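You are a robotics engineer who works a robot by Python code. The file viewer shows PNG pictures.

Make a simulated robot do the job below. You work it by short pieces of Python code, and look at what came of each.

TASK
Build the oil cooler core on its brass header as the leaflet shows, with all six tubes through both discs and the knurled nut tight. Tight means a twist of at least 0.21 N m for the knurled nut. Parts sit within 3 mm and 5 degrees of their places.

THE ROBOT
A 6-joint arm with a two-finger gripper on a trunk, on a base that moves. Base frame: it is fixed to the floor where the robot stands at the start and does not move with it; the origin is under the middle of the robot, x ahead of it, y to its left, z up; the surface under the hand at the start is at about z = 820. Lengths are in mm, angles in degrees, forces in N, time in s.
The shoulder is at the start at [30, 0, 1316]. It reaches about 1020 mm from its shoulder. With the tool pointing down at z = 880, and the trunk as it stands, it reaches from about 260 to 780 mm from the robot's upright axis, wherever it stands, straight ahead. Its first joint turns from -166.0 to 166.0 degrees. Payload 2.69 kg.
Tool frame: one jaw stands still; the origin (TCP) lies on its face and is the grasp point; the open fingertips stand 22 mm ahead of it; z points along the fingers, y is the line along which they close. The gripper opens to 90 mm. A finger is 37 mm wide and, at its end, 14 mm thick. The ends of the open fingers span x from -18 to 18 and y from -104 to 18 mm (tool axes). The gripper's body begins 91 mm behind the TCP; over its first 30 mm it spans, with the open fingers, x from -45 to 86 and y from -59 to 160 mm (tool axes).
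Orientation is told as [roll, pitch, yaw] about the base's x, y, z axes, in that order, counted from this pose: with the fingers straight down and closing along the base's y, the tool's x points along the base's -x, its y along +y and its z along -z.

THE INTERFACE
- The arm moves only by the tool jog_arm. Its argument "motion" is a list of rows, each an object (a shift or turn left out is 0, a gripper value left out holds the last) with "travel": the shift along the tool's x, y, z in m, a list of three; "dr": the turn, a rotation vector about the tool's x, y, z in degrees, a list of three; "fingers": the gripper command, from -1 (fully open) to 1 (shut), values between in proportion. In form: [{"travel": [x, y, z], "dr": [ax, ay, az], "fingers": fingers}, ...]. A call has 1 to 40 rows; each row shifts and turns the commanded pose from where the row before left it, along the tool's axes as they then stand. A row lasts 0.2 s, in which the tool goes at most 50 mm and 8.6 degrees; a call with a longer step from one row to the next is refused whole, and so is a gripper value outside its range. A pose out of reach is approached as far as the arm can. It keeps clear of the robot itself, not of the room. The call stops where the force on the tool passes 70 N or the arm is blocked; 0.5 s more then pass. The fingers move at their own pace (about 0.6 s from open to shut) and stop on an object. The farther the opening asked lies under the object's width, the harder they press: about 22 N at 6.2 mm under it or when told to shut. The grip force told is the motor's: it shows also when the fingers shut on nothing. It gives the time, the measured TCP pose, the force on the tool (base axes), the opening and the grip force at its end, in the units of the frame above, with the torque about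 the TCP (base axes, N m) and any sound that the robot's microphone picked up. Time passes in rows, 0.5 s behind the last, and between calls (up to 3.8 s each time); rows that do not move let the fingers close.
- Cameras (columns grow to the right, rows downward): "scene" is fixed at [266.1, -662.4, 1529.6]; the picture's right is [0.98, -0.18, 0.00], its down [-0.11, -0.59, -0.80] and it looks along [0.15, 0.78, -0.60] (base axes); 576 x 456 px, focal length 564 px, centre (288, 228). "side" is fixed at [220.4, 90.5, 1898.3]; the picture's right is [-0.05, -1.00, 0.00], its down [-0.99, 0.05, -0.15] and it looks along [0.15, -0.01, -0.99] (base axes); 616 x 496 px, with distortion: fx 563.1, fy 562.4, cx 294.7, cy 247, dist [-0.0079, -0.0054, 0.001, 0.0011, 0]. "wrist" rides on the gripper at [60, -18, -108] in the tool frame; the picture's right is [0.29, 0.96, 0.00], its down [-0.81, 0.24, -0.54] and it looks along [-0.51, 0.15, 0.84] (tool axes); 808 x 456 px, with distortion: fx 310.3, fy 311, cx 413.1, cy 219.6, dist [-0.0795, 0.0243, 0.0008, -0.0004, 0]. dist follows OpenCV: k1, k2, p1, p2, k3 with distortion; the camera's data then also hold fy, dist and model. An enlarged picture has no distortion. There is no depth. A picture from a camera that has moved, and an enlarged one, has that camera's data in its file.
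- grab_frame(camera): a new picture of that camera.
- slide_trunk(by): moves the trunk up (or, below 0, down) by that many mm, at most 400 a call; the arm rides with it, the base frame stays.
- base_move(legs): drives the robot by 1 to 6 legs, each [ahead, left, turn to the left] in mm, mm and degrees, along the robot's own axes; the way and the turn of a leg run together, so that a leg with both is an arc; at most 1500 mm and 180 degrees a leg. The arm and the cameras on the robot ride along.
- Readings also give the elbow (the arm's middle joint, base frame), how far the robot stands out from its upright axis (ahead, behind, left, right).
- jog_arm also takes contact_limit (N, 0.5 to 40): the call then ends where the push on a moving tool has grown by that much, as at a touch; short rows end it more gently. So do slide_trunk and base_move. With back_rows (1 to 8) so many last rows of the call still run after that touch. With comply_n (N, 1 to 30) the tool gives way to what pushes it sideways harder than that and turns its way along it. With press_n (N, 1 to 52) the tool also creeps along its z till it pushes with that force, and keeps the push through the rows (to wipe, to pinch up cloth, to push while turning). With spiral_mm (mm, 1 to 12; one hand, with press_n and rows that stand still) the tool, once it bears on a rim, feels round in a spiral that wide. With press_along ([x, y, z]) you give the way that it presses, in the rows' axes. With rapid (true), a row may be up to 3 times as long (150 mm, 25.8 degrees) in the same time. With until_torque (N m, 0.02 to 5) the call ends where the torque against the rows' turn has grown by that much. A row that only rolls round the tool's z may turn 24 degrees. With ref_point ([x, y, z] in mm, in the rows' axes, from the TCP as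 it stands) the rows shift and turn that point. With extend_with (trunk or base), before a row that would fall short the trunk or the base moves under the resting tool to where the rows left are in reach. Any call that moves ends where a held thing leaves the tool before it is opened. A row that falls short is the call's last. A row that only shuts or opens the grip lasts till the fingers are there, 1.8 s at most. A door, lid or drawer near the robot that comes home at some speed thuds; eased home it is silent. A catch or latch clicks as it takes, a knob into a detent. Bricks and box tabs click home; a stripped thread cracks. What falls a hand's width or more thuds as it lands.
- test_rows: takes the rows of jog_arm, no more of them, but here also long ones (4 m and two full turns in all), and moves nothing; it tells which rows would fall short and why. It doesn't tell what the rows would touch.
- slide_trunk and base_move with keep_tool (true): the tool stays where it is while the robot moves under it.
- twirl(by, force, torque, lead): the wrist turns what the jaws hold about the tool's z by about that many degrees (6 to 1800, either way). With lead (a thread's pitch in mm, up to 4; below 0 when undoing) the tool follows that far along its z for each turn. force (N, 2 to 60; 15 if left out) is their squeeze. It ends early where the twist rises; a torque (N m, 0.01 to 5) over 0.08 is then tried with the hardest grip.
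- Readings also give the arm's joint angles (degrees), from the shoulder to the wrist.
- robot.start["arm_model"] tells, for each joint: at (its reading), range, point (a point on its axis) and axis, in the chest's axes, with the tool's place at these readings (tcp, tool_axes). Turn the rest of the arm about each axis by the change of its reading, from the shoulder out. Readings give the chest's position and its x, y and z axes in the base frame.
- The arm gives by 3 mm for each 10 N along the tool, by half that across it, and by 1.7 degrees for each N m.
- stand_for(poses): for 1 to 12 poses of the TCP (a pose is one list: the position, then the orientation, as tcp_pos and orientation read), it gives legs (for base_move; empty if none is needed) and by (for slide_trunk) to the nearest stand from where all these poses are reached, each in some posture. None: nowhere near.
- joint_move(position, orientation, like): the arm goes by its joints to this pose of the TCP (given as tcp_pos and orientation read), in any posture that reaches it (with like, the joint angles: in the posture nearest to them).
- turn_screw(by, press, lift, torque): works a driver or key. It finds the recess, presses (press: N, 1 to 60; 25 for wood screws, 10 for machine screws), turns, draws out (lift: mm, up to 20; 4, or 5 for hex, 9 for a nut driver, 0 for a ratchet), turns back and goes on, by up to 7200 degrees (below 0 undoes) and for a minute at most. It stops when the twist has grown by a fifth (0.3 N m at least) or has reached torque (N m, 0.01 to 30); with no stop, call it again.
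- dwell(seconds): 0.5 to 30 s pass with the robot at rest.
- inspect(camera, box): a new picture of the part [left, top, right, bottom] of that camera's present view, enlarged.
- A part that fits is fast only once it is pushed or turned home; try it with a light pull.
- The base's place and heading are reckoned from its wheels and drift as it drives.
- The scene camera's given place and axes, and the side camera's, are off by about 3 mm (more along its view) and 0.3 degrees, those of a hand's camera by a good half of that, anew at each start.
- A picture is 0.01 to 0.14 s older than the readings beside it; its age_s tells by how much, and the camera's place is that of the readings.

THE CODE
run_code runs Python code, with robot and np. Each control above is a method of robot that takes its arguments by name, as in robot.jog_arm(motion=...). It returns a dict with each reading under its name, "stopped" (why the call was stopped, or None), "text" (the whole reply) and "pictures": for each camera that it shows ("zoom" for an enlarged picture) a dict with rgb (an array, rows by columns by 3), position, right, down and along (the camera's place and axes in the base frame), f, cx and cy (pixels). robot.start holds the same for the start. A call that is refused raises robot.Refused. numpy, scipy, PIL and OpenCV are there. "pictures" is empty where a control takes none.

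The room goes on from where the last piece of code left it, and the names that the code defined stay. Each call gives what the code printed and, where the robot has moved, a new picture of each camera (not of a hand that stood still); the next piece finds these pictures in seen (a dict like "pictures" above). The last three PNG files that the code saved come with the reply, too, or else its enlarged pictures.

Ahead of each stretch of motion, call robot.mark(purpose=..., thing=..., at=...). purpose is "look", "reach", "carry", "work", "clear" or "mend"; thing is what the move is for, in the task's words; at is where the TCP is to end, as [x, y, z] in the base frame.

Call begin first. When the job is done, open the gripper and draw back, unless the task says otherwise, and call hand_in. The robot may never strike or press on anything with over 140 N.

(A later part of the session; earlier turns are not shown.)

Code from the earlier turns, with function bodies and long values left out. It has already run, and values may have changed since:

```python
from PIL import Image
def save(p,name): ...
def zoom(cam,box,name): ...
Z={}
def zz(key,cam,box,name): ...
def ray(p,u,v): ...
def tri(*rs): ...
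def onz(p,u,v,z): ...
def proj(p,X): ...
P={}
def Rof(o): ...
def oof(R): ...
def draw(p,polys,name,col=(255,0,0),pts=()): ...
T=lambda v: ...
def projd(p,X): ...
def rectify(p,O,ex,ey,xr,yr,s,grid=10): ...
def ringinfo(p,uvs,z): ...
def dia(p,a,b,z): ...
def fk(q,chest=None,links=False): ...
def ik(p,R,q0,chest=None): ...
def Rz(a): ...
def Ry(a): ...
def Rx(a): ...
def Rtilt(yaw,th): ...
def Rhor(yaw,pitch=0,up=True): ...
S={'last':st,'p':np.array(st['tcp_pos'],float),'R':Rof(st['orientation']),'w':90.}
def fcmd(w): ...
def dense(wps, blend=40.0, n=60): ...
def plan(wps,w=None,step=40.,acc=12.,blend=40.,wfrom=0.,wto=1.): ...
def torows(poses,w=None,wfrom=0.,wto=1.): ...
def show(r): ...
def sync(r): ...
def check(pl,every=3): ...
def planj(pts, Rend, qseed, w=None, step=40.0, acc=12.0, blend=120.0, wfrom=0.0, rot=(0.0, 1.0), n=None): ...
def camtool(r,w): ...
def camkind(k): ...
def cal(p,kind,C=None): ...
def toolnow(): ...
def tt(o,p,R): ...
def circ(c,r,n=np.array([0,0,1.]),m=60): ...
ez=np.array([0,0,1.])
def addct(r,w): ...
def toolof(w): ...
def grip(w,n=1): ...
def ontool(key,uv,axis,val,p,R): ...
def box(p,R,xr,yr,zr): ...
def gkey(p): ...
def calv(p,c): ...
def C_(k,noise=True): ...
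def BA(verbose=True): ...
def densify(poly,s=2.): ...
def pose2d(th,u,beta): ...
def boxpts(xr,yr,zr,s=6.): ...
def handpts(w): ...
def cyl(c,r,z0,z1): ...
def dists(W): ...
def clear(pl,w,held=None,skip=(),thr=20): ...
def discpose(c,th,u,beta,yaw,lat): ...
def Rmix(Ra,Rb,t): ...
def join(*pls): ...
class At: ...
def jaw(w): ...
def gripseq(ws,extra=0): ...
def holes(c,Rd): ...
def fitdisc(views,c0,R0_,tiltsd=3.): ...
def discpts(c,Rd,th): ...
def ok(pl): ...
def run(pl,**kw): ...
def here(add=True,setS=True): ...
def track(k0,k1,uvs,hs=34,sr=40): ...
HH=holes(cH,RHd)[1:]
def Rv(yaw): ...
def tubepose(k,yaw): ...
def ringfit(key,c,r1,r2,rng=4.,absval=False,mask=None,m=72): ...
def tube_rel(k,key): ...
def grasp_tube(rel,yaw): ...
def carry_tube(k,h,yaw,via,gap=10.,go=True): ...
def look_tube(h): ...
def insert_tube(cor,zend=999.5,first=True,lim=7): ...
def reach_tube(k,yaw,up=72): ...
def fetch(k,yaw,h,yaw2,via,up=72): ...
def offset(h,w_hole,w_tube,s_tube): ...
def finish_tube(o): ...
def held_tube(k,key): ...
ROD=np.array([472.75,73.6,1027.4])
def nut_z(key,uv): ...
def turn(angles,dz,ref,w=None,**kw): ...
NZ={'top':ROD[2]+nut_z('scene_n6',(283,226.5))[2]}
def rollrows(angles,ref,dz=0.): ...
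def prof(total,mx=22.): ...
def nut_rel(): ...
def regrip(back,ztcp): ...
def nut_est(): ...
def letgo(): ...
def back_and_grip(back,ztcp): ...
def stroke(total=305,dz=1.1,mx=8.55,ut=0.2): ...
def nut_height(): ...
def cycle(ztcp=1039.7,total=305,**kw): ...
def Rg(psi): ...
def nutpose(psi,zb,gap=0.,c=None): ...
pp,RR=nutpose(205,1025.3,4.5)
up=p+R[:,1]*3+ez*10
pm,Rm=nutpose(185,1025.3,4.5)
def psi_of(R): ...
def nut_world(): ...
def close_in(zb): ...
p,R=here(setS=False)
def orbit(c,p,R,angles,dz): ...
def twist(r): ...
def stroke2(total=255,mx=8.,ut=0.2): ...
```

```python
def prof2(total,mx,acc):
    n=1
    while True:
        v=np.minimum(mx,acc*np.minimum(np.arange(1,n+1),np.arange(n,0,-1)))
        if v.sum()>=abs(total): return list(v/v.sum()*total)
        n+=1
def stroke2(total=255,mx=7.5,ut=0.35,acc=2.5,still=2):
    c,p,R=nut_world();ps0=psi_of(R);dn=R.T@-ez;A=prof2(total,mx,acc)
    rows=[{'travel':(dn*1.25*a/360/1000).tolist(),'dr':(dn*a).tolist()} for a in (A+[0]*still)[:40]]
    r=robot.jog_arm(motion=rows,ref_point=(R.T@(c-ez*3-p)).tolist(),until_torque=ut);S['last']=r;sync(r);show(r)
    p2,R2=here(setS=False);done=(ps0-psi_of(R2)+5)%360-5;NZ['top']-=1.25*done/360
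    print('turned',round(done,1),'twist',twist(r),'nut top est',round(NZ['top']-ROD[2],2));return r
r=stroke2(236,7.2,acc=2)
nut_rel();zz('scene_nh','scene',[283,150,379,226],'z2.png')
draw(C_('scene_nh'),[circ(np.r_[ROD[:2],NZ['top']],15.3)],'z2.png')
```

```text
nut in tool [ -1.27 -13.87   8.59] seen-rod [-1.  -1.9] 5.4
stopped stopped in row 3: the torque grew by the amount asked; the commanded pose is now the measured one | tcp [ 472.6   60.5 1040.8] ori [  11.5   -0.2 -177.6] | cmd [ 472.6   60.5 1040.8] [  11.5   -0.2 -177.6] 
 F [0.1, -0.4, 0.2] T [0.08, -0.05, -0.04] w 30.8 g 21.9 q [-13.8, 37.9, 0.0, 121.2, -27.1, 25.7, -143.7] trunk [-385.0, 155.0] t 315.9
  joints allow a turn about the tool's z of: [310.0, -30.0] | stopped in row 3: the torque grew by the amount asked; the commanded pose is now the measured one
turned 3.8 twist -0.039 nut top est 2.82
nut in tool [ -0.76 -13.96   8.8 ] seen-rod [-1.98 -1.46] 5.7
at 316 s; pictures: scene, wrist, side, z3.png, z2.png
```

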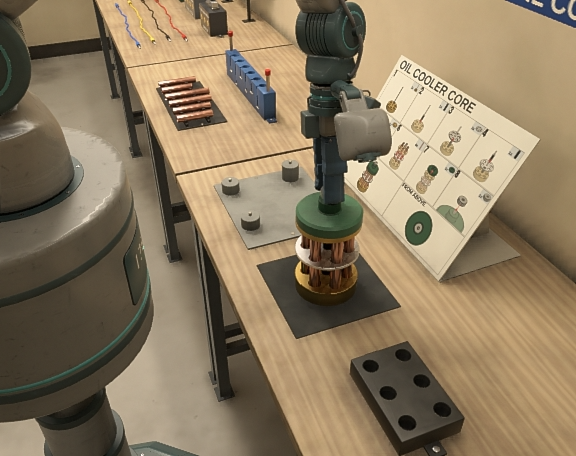

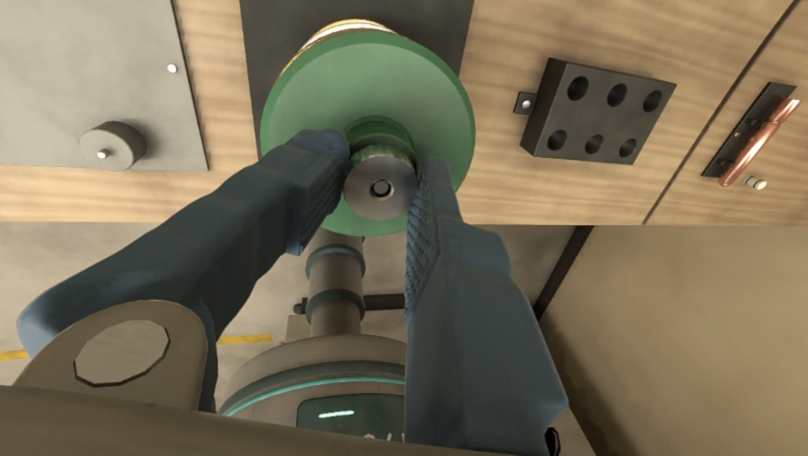

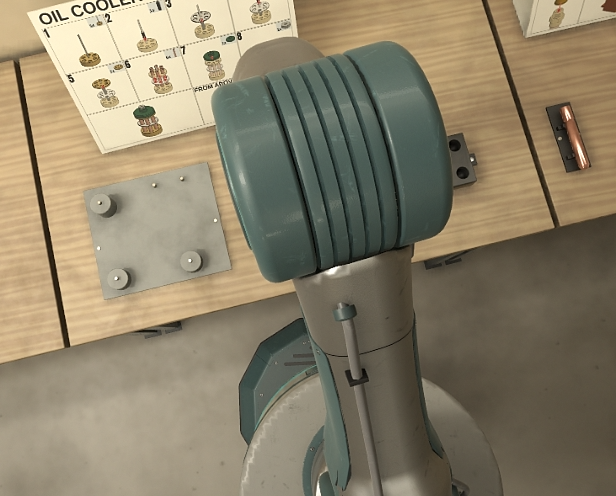

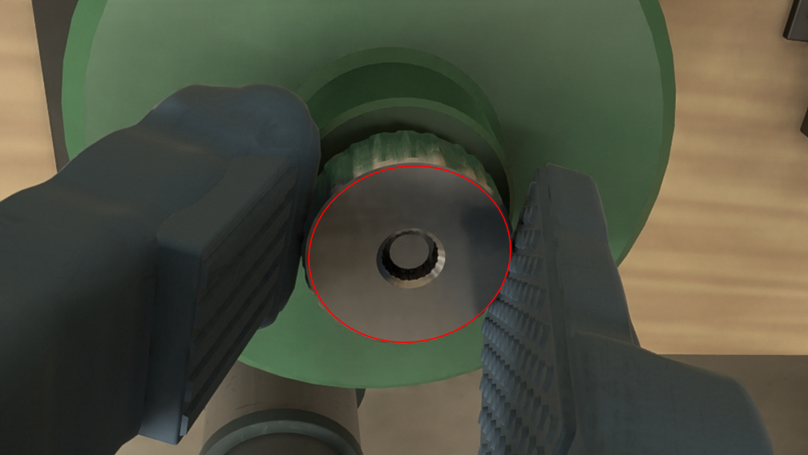

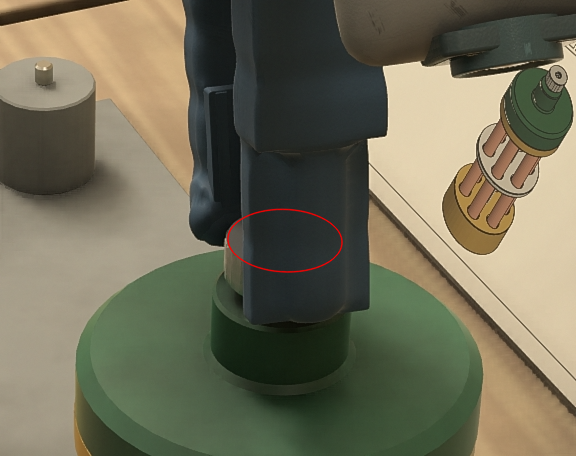

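```python
zz('scene_tray2','scene',[235,145,331,221],'z1.png')
a=robot.inspect(camera='wrist',box=[315,120,450,230])['pictures']['zoom']
Image.fromarray(np.clip((a['rgb']/255.)**.6*255,0,255).astype(np.uint8)).save('z2.png')
ims=[]
for k,b in(('w20',(380,0,480,100)),('w7_discs',(70,270,180,370)),('scene_n5',(220,190,350,330)),('scene_nh',(190,200,330,340))):
    im=Image.fromarray(np.clip((Z[k]['rgb']/255.)**.55*255,0,255).astype(np.uint8)).crop(b).resize((400,400),Image.BICUBIC);ims.append(np.array(im))
Image.fromarray(np.concatenate([np.concatenate(ims[:2],1),np.concatenate(ims[2:],1)],0)).save('z3.png')
print(S['last']['text'])
```

```text
clock: 315.9
tcp_pos: [472.6, 60.5, 1040.8]
orientation: [11.5, -0.2, -177.6]
ft_force: [0.1, -0.4, 0.2]
torque: [0.08, -0.05, -0.04]
gripper_width: 30.8
grasp_force: 21.9
joint angles: [-13.8, 37.9, 0.0, 121.2, -27.1, 25.7, -143.7]
elbow: [303.5, 71.0, 1611.9]
joints allow a turn about the tool's z of: [310.0, -30.0]
trunk travel left (down, up): [-385.0, 155.0]
robot x, y, heading: [-0.5, -2.0, -0.1]
stands out: [559.0, 270.0, 270.0, 270.0]
chest position: [3.5, -0.2, 1315.1]
chest axes: [[1.0, 0.0, -0.0029], [0.0, 1.0, -0.0007], [0.0029, 0.0007, 1.0]]
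stopped in row 3: the torque grew by the amount asked; the commanded pose is now the measured one
at 316 s; pictures: z1.png, z2.png, z3.png
```

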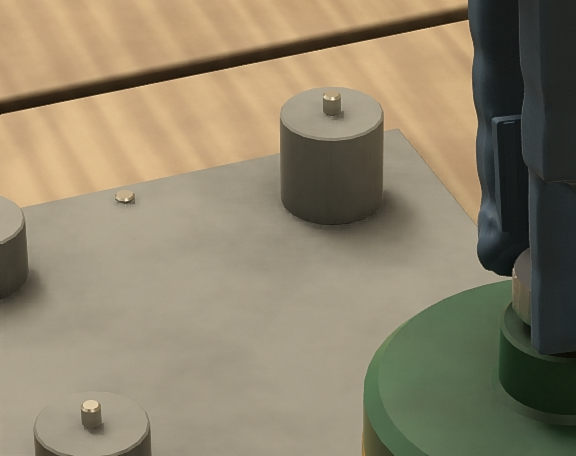

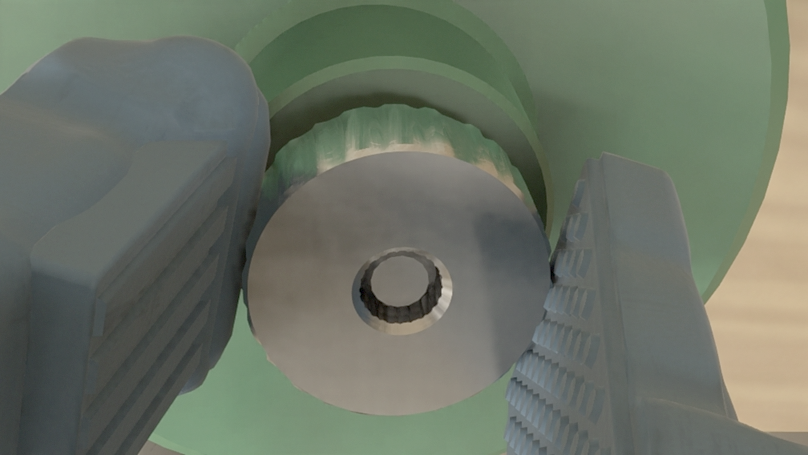

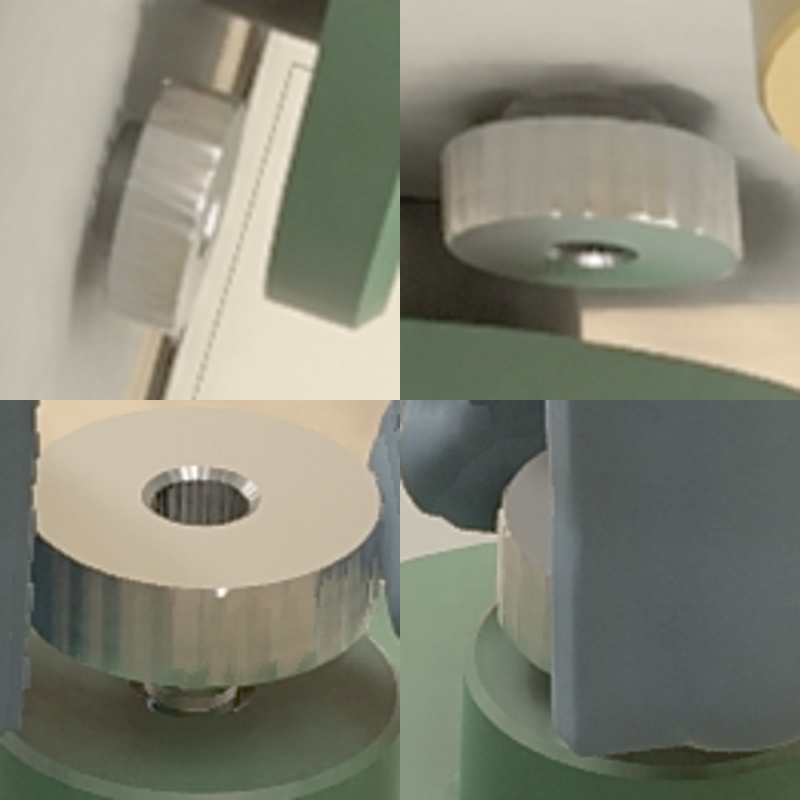

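```python
draw(C_('w7_discs'),[circ(P['nut']-ez*h,r_) for h,r_ in((0,15.3),(12,15.3),(16,8))],'z1.png')
Image.open('z1.png').crop((60,260,200,370)).resize((700,550),Image.BICUBIC).save('z1.png')
def nudge(a):
    c,p,R=nut_world();dn=R.T@-ez
    rows=[{'dr':(dn*a/2).tolist()}]*2+[{'travel':[0,0,0]}]*3
    r=robot.jog_arm(motion=rows,ref_point=(R.T@(c-ez*3-p)).tolist(),until_torque=0.45);S['last']=r;sync(r);show(r)
    print('psi',round(psi_of(here(setS=False)[1]),2),'twist',twist(r));return r
for a in(0.8,0.5,0.5):
    r=nudge(a)
    if r['stopped'] or twist(r)>0.28: break
zz('wn8','wrist',[315,120,450,230],'z2.png')
```

```text
nut in tool [ -0.76 -13.98   8.79] seen-rod [-1.98 -1.44] 5.9
stopped None | tcp [ 472.6   60.5 1040.8] ori [  11.6   -0.3 -177.7] | cmd [ 472.6   60.5 1040.8] [  11.6   -0.3 -177.7] 
 F [-0.4, 1.1, 0.4] T [0.01, 0.02, 0.15] w 30.8 g 22.1 q [-13.7, 38.0, 0.0, 121.1, -26.8, 25.8, -143.9] trunk [-385.0, 155.0] t 317.4
  mean force: [0.01, 0.67, 0.62] | joints allow a turn about the tool's z of: [310.0, -30.0]
psi -177.73 twist 0.145
nut in tool [ -0.56 -14.18   8.16] seen-rod [-0.56 -0.84] 5.8
stopped None | tcp [ 472.3   60.5 1040.8] ori [  11.5   -0.1 -178.4] | cmd [ 472.3   60.5 1040.8] [  11.5   -0.1 -178.4] 
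 F [-0.2, 1.3, 0.5] T [0.06, 0.06, 0.22] w 30.8 g 21.5 q [-13.8, 37.9, 0.0, 121.2, -27.0, 25.7, -143.0] trunk [-385.0, 155.0] t 318.5
  mean force: [-0.05, 0.64, 0.59] | joints allow a turn about the tool's z of: [310.0, -30.0]
psi -178.29 twist 0.217
nut in tool [ -0.44 -14.17   8.1 ] seen-rod [-1.16 -0.7 ] 5.9
stopped None | tcp [ 472.3   60.5 1040.8] ori [  11.5   -0.2 -178.6] | cmd [ 472.3   60.5 1040.8] [  11.5   -0.2 -178.6] 
 F [0.3, 0.4, 1.5] T [0.02, 0.04, 0.21] w 30.8 g 21.4 q [-13.8, 38.0, 0.0, 121.1, -26.7, 25.9, -143.1] trunk [-385.0, 155.0] t 319.6
  mean force: [-0.05, 0.04, 0.8] | joints allow a turn about the tool's z of: [310.0, -30.0]
psi -178.51 twist 0.214
at 320 s; pictures: scene, wrist, side, z1.png, z3.png, z2.png
```

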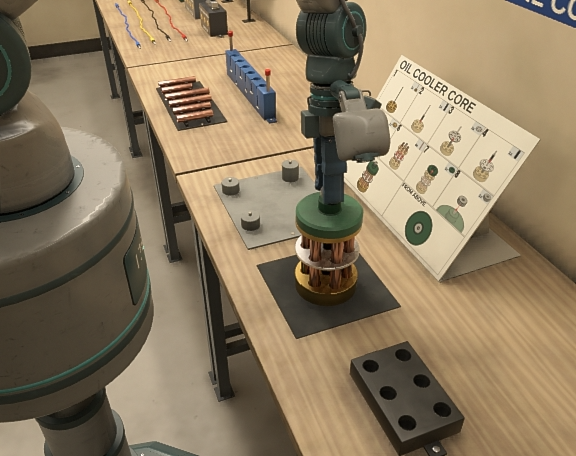

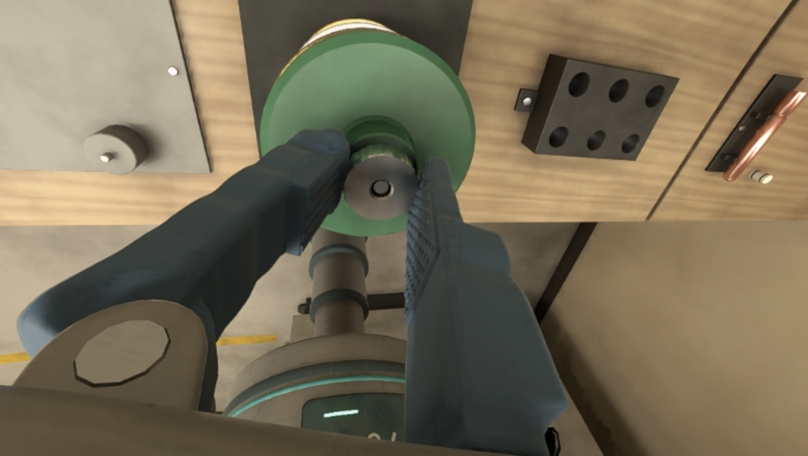

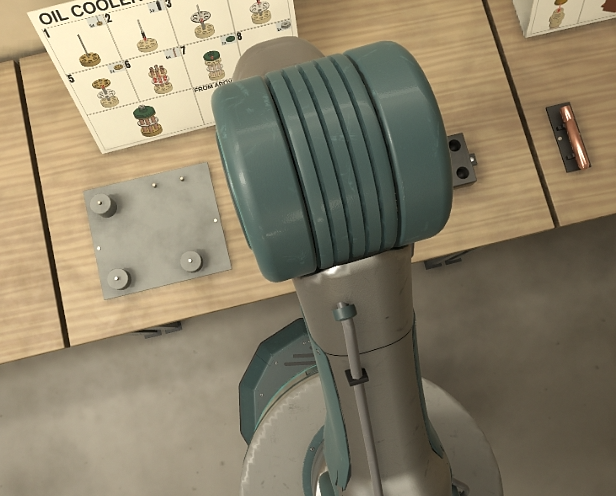

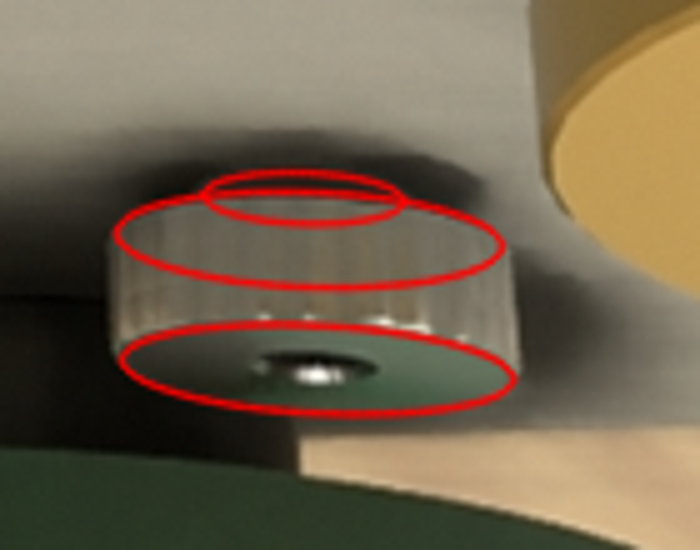

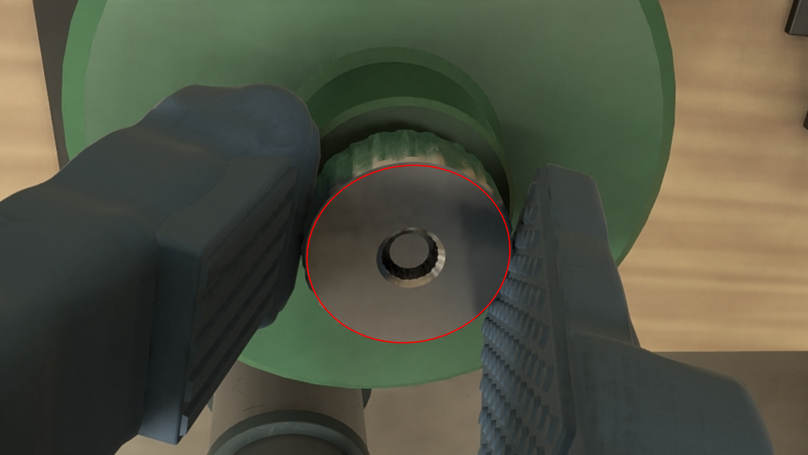

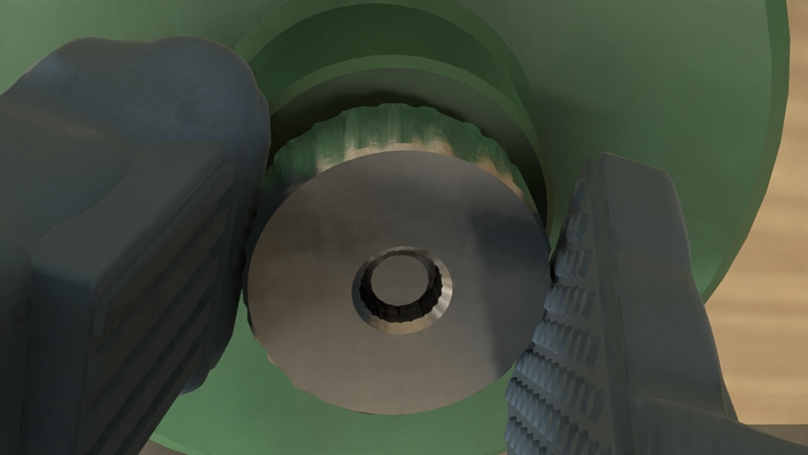

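```python
K=[]
for a in(1.2,1.5,2,2):
    r=nudge(a)
    K.append(robot.inspect(camera='wrist',box=[315,120,450,230])['pictures']['zoom']['rgb'])
    if r['stopped'] or twist(r)>0.31: break
Image.fromarray(np.concatenate([np.clip((k[80:200,220:600]/255.)**.6*255,0,255).astype(np.uint8) for k in [Z['wn8']['rgb']]+K],0)).resize((760,240*(len(K)+1))).save('z1.png')
```

```text
nut in tool [ -0.41 -14.18   7.91] seen-rod [-1.68 -2.06] 6.1
stopped None | tcp [ 473.7   60.2 1040.4] ori [ 11.5   0.  179.9] | cmd [ 473.7   60.2 1040.4] [ 11.5   0.  179.9] 
 F [-1.7, 0.0, 0.6] T [0.12, 0.06, 0.26] w 30.8 g 22.2 q [-13.7, 38.0, 0.0, 121.0, -26.2, 26.0, -142.1] trunk [-385.0, 155.0] t 320.7
  mean force: [-0.31, -0.21, 1.28] | joints allow a turn about the tool's z of: [310.0, -30.0]
psi 179.92 twist 0.237
nut in tool [ -0.54 -14.35   8.04] seen-rod [-1.38 -0.62] 5.8
stopped None | tcp [ 473.6   60.2 1040.5] ori [ 11.6  -0.4 178.5] | cmd [ 473.6   60.2 1040.5] [ 11.6  -0.4 178.5] 
 F [-0.9, -3.2, 0.3] T [0.09, 0.08, 0.25] w 30.8 g 21.8 q [-13.7, 38.1, 0.0, 120.6, -25.3, 26.8, -141.7] trunk [-385.0, 155.0] t 321.8
  mean force: [-1.48, -1.83, 1.05] | joints allow a turn about the tool's z of: [310.0, -30.0]
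psi 178.49 twist 0.235
nut in tool [ -1.22 -14.12   9.38] seen-rod [-1.6  -2.88] 5.9
stopped None | tcp [ 471.8   59.6 1041.2] ori [ 11.5  -0.2 176.3] | cmd [ 471.8   59.6 1041.2] [ 11.5  -0.2 176.3] 
 F [1.5, -0.1, 1.0] T [0.07, 0.0, 0.2] w 31.2 g 22.2 q [-13.6, 38.0, 0.0, 120.7, -25.0, 26.8, -139.9] trunk [-385.0, 155.0] t 322.9
  mean force: [1.09, -0.73, 1.23] | joints allow a turn about the tool's z of: [310.0, -30.0]
psi 176.38 twist 0.221
nut in tool [ -1.02 -14.14   9.08] seen-rod [-1.52 -1.98] 6.1
stopped None | tcp [ 470.1   59.6 1042.4] ori [ 11.6   0.1 174.5] | cmd [ 470.1   59.6 1042.4] [ 11.6   0.1 174.5] 
 F [0.3, -0.5, 4.0] T [0.03, -0.01, 0.22] w 31.2 g 22.2 q [-13.6, 38.1, 0.0, 120.5, -24.7, 27.1, -138.3] trunk [-385.0, 155.0] t 324.0
  mean force: [0.16, 0.4, 3.76] | joints allow a turn about the tool's z of: [310.0, -30.0]
psi 174.54 twist 0.226
at 324 s; pictures: scene, wrist, side, z3.png, z1.png
```

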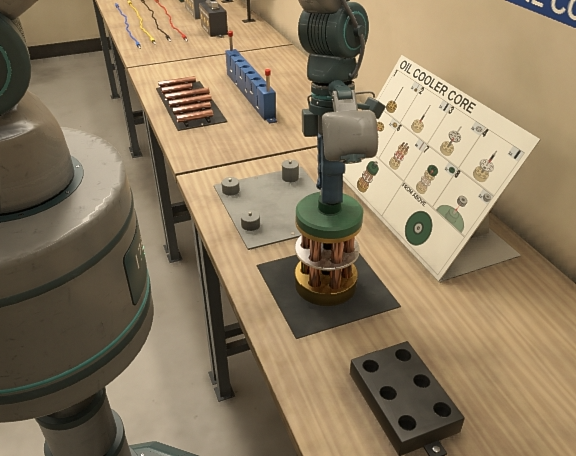

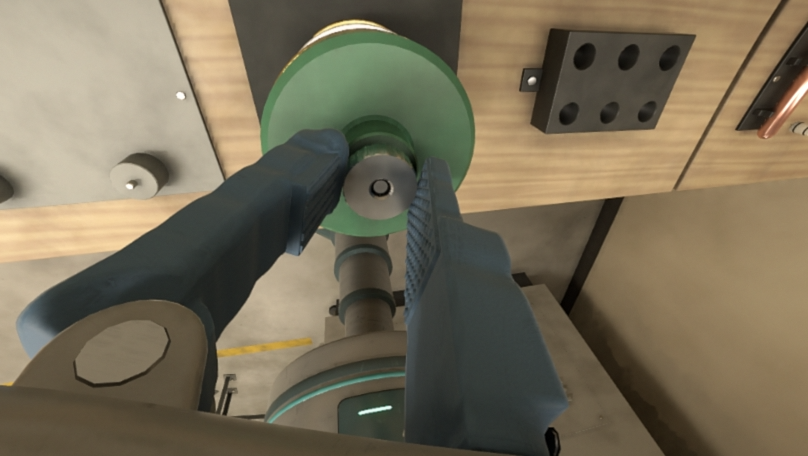

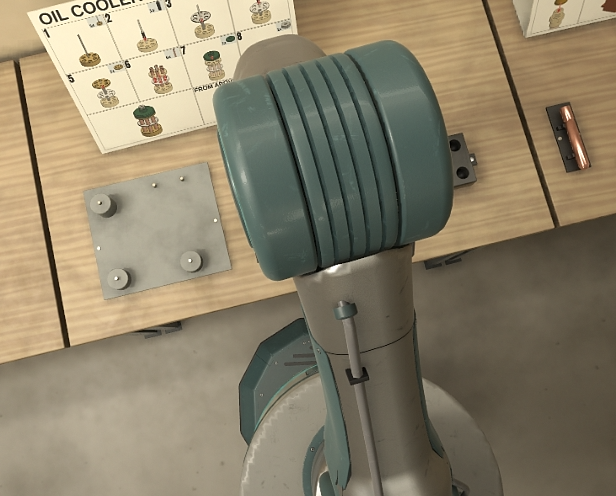

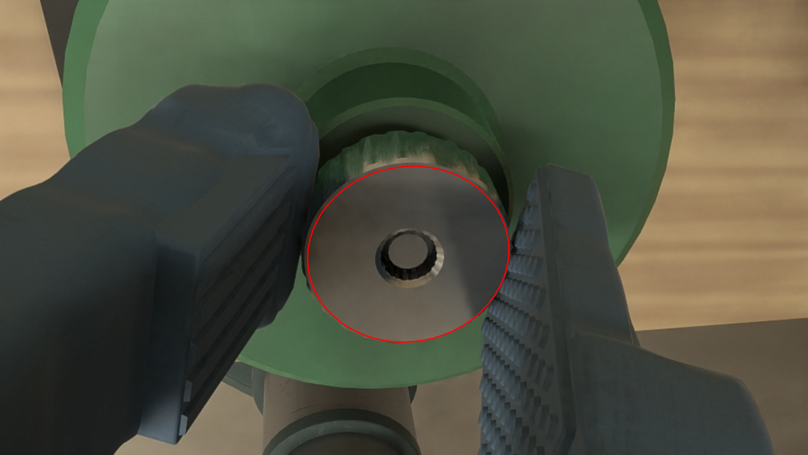

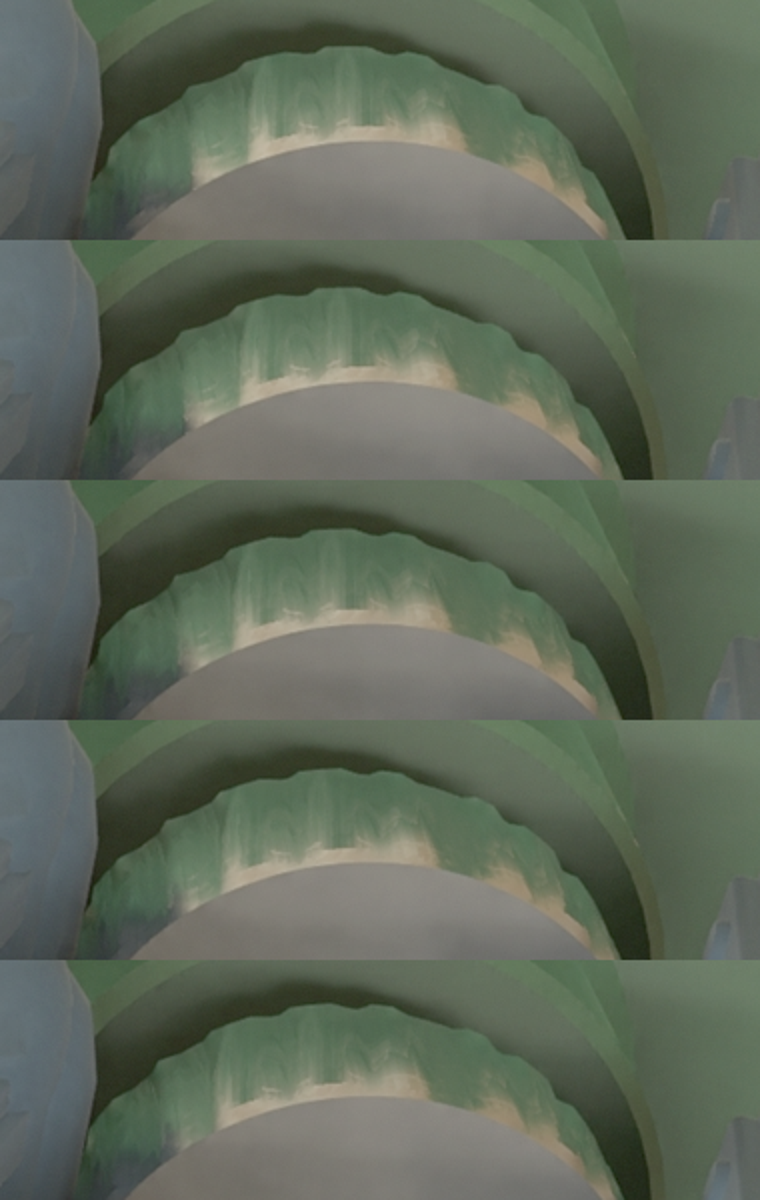

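```python
for i in range(3):
    r=robot.dwell(seconds=0.7);S['last']=r;print(r['clock'],r['torque'],r['ft_force'],twist(r),[l for l in r['text'].split('\n') if 'mean' in l or 'sound' in l])
```

```text
324.7 [0.07, 0.03, 0.18] [0.7, 0.0, 4.4] 0.19 ['mean force: [0.6, 0.35, 3.58]']
325.4 [0.1, 0.04, 0.14] [-0.6, -0.2, 3.9] 0.132 ['mean force: [0.39, 0.46, 3.47]']
326.1 [0.05, -0.01, 0.15] [0.2, 0.6, 3.7] 0.151 ['mean force: [0.5, -0.18, 3.77]']
at 326 s; pictures: scene, wrist, side
```

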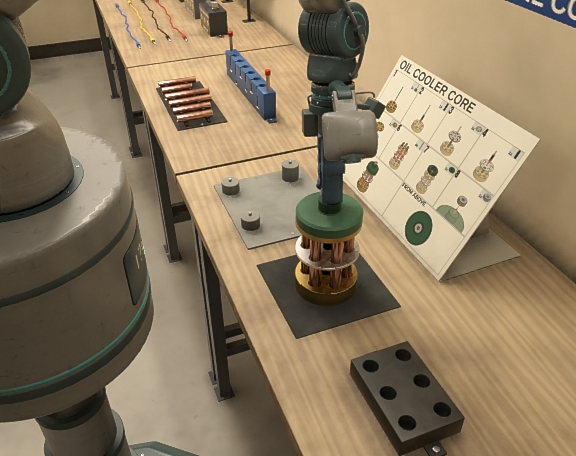

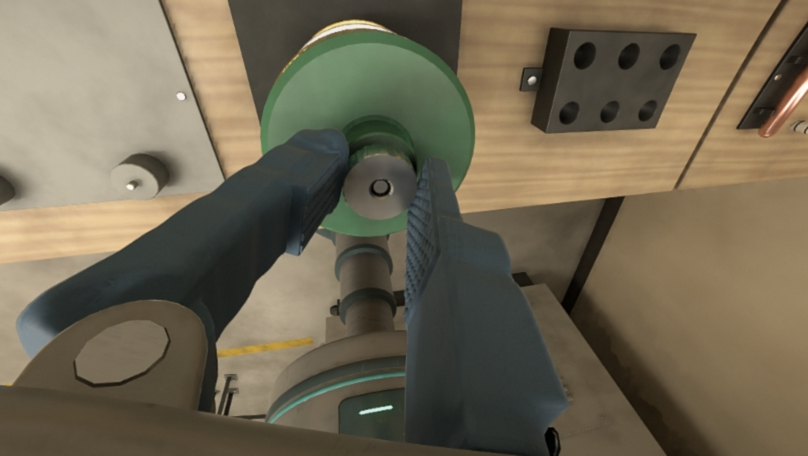

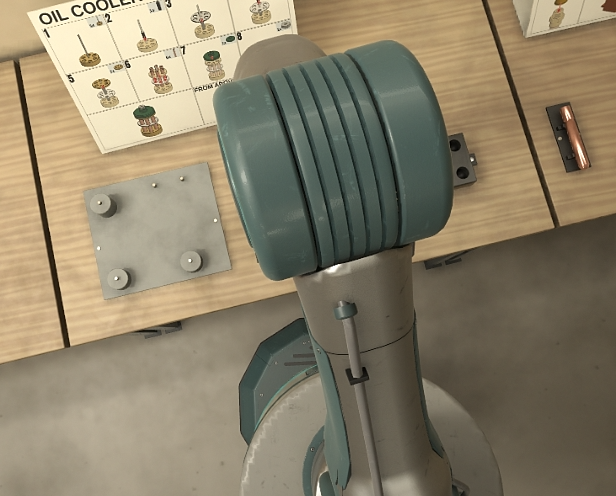

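```python
p,R=here();ps=psi_of(R);side=Rz(ps)[:,1]
end=np.array([470.,-150,1140])
robot.mark(purpose='clear',thing='knurled nut',at=end.tolist())
r=run(gripseq([44]))
pl=plan([(p+side*4+ez*2,R,3),(p+side*5+ez*55,R,25),(end,Rv(ps-30))],w=90,step=36,acc=6,wfrom=.5)
clear(pl,44,thr=12);print(ok(pl))
r=run(pl)
zz('scene_f','scene',[270,175,390,315],'z1.png')
zz('side_f','side',[245,140,347,235],'z2.png')
zz('scene_f2','scene',[283,165,379,241],'z3.png')
```

```text
stopped None | tcp [ 471.    59.9 1040.3] ori [ 11.6   0.  174.3] | cmd [ 471.05   60.36 1041.82] [ 11.58   0.17 174.27] 
 F [0.3, -1.8, -0.4] T [-0.03, 0.02, -0.03] w 43.9 g 0.1 q [-13.6, 38.3, 0.0, 120.4, -24.7, 27.2, -138.1] trunk [-385.0, 155.0] t 326.9
  mean force: [-0.2, -0.68, 2.02] | joints allow a turn about the tool's z of: [310.0, -30.0]
rows 13 max step 33.4 5.1 near: {('fixed', 'bossTop'): (7.1, 0), ('jaw', 'bossTop'): (11.5, 0)}
every row is in reach
stopped None | tcp [ 471.4 -149.4 1139.1] ori [  0.4   0.  144.3] | cmd [ 470. -150. 1140.] [  0.     0.   144.27] 
 F [0.1, -0.8, 0.3] T [0.01, -0.03, 0.04] w 89.9 g 0.1 q [18.6, 26.2, 0.0, 118.7, -0.7, 35.1, -162.4] trunk [-385.0, 155.0] t 330.7
  joints allow a turn about the tool's z of: [330.0, -10.0]
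at 331 s; pictures: scene, wrist, side, z1.png, z2.png, z3.png
```

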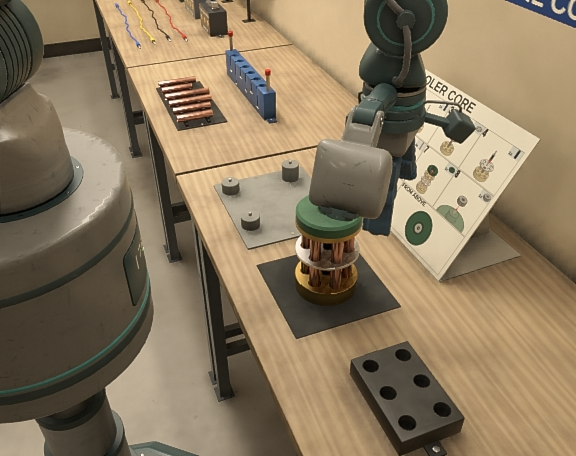

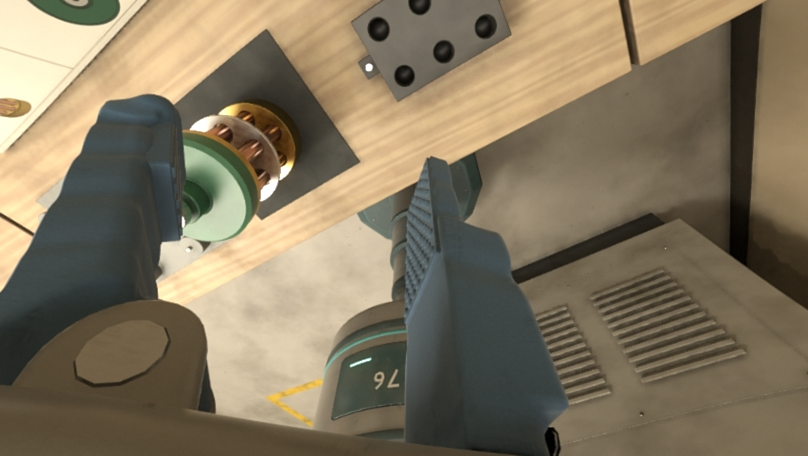

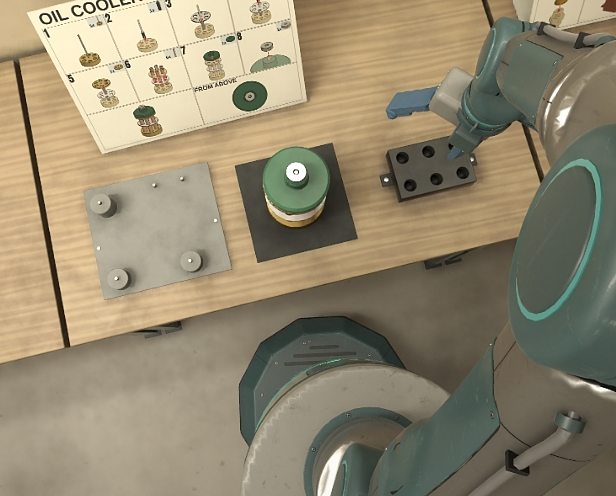

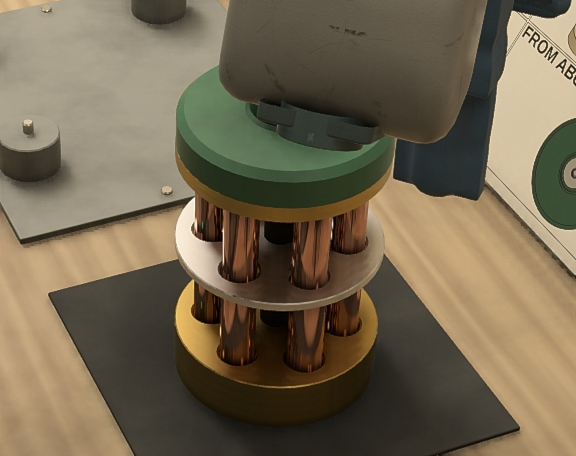

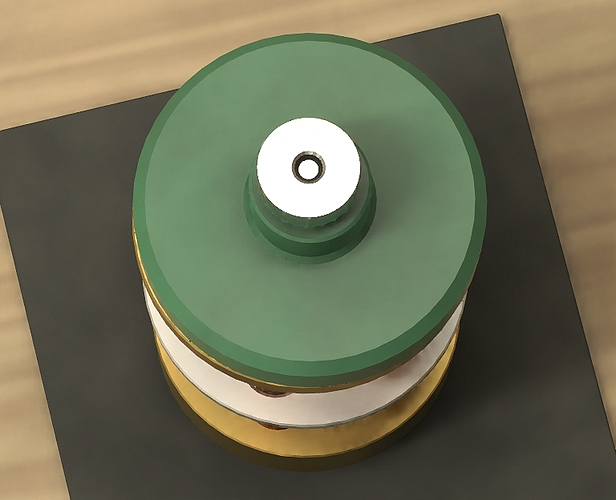

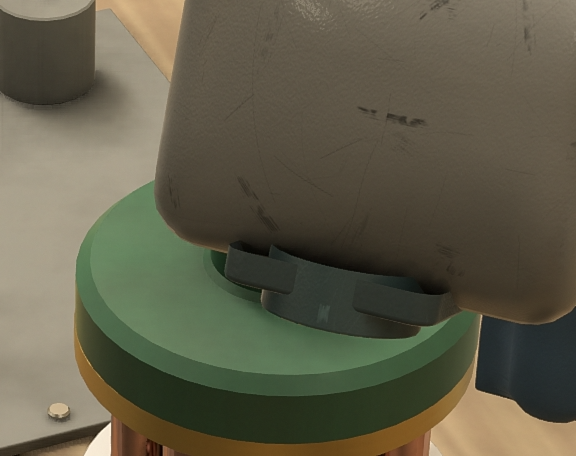

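```python
print('rod tip',onz(C_('side_f'),308.5,169,ROD[2])-ROD)
print('nut',onz(C_('side_f'),308.5,167.5,ROD[2]+2.9)-ROD)
c,sc=ringfit('side_f',np.r_[ROD[:2],994.5],51.4,52.8);print('cover',c-ROD)
zz('w_f','wrist',[165,85,315,250],'z1.png')
draw(C_('scene_f'),[circ(np.r_[h[:2],z],11.3) for h in HH[[0,3,4,5]] for z in(853.3,911.8)],'z2.png')
```

```text
rod tip [ 0.04 -0.03  0.  ]
nut [-0.33  0.    2.9 ]
cover [ -0.4  -0.7 -32.9]
at 331 s; pictures: z1.png, z2.png
```

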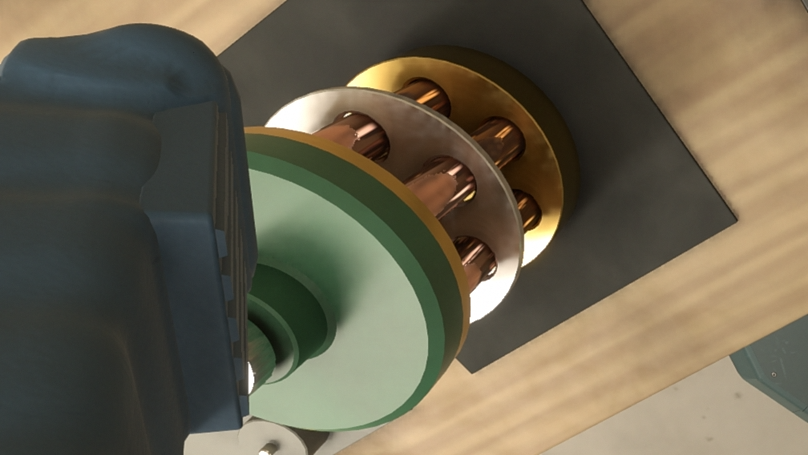

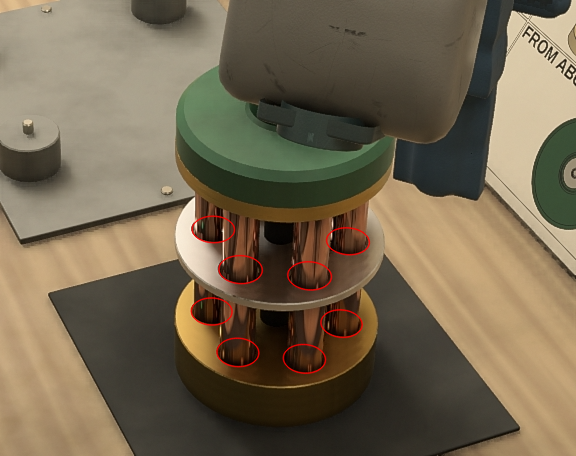

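Request:
hand_in()

```text
Handed in.
```

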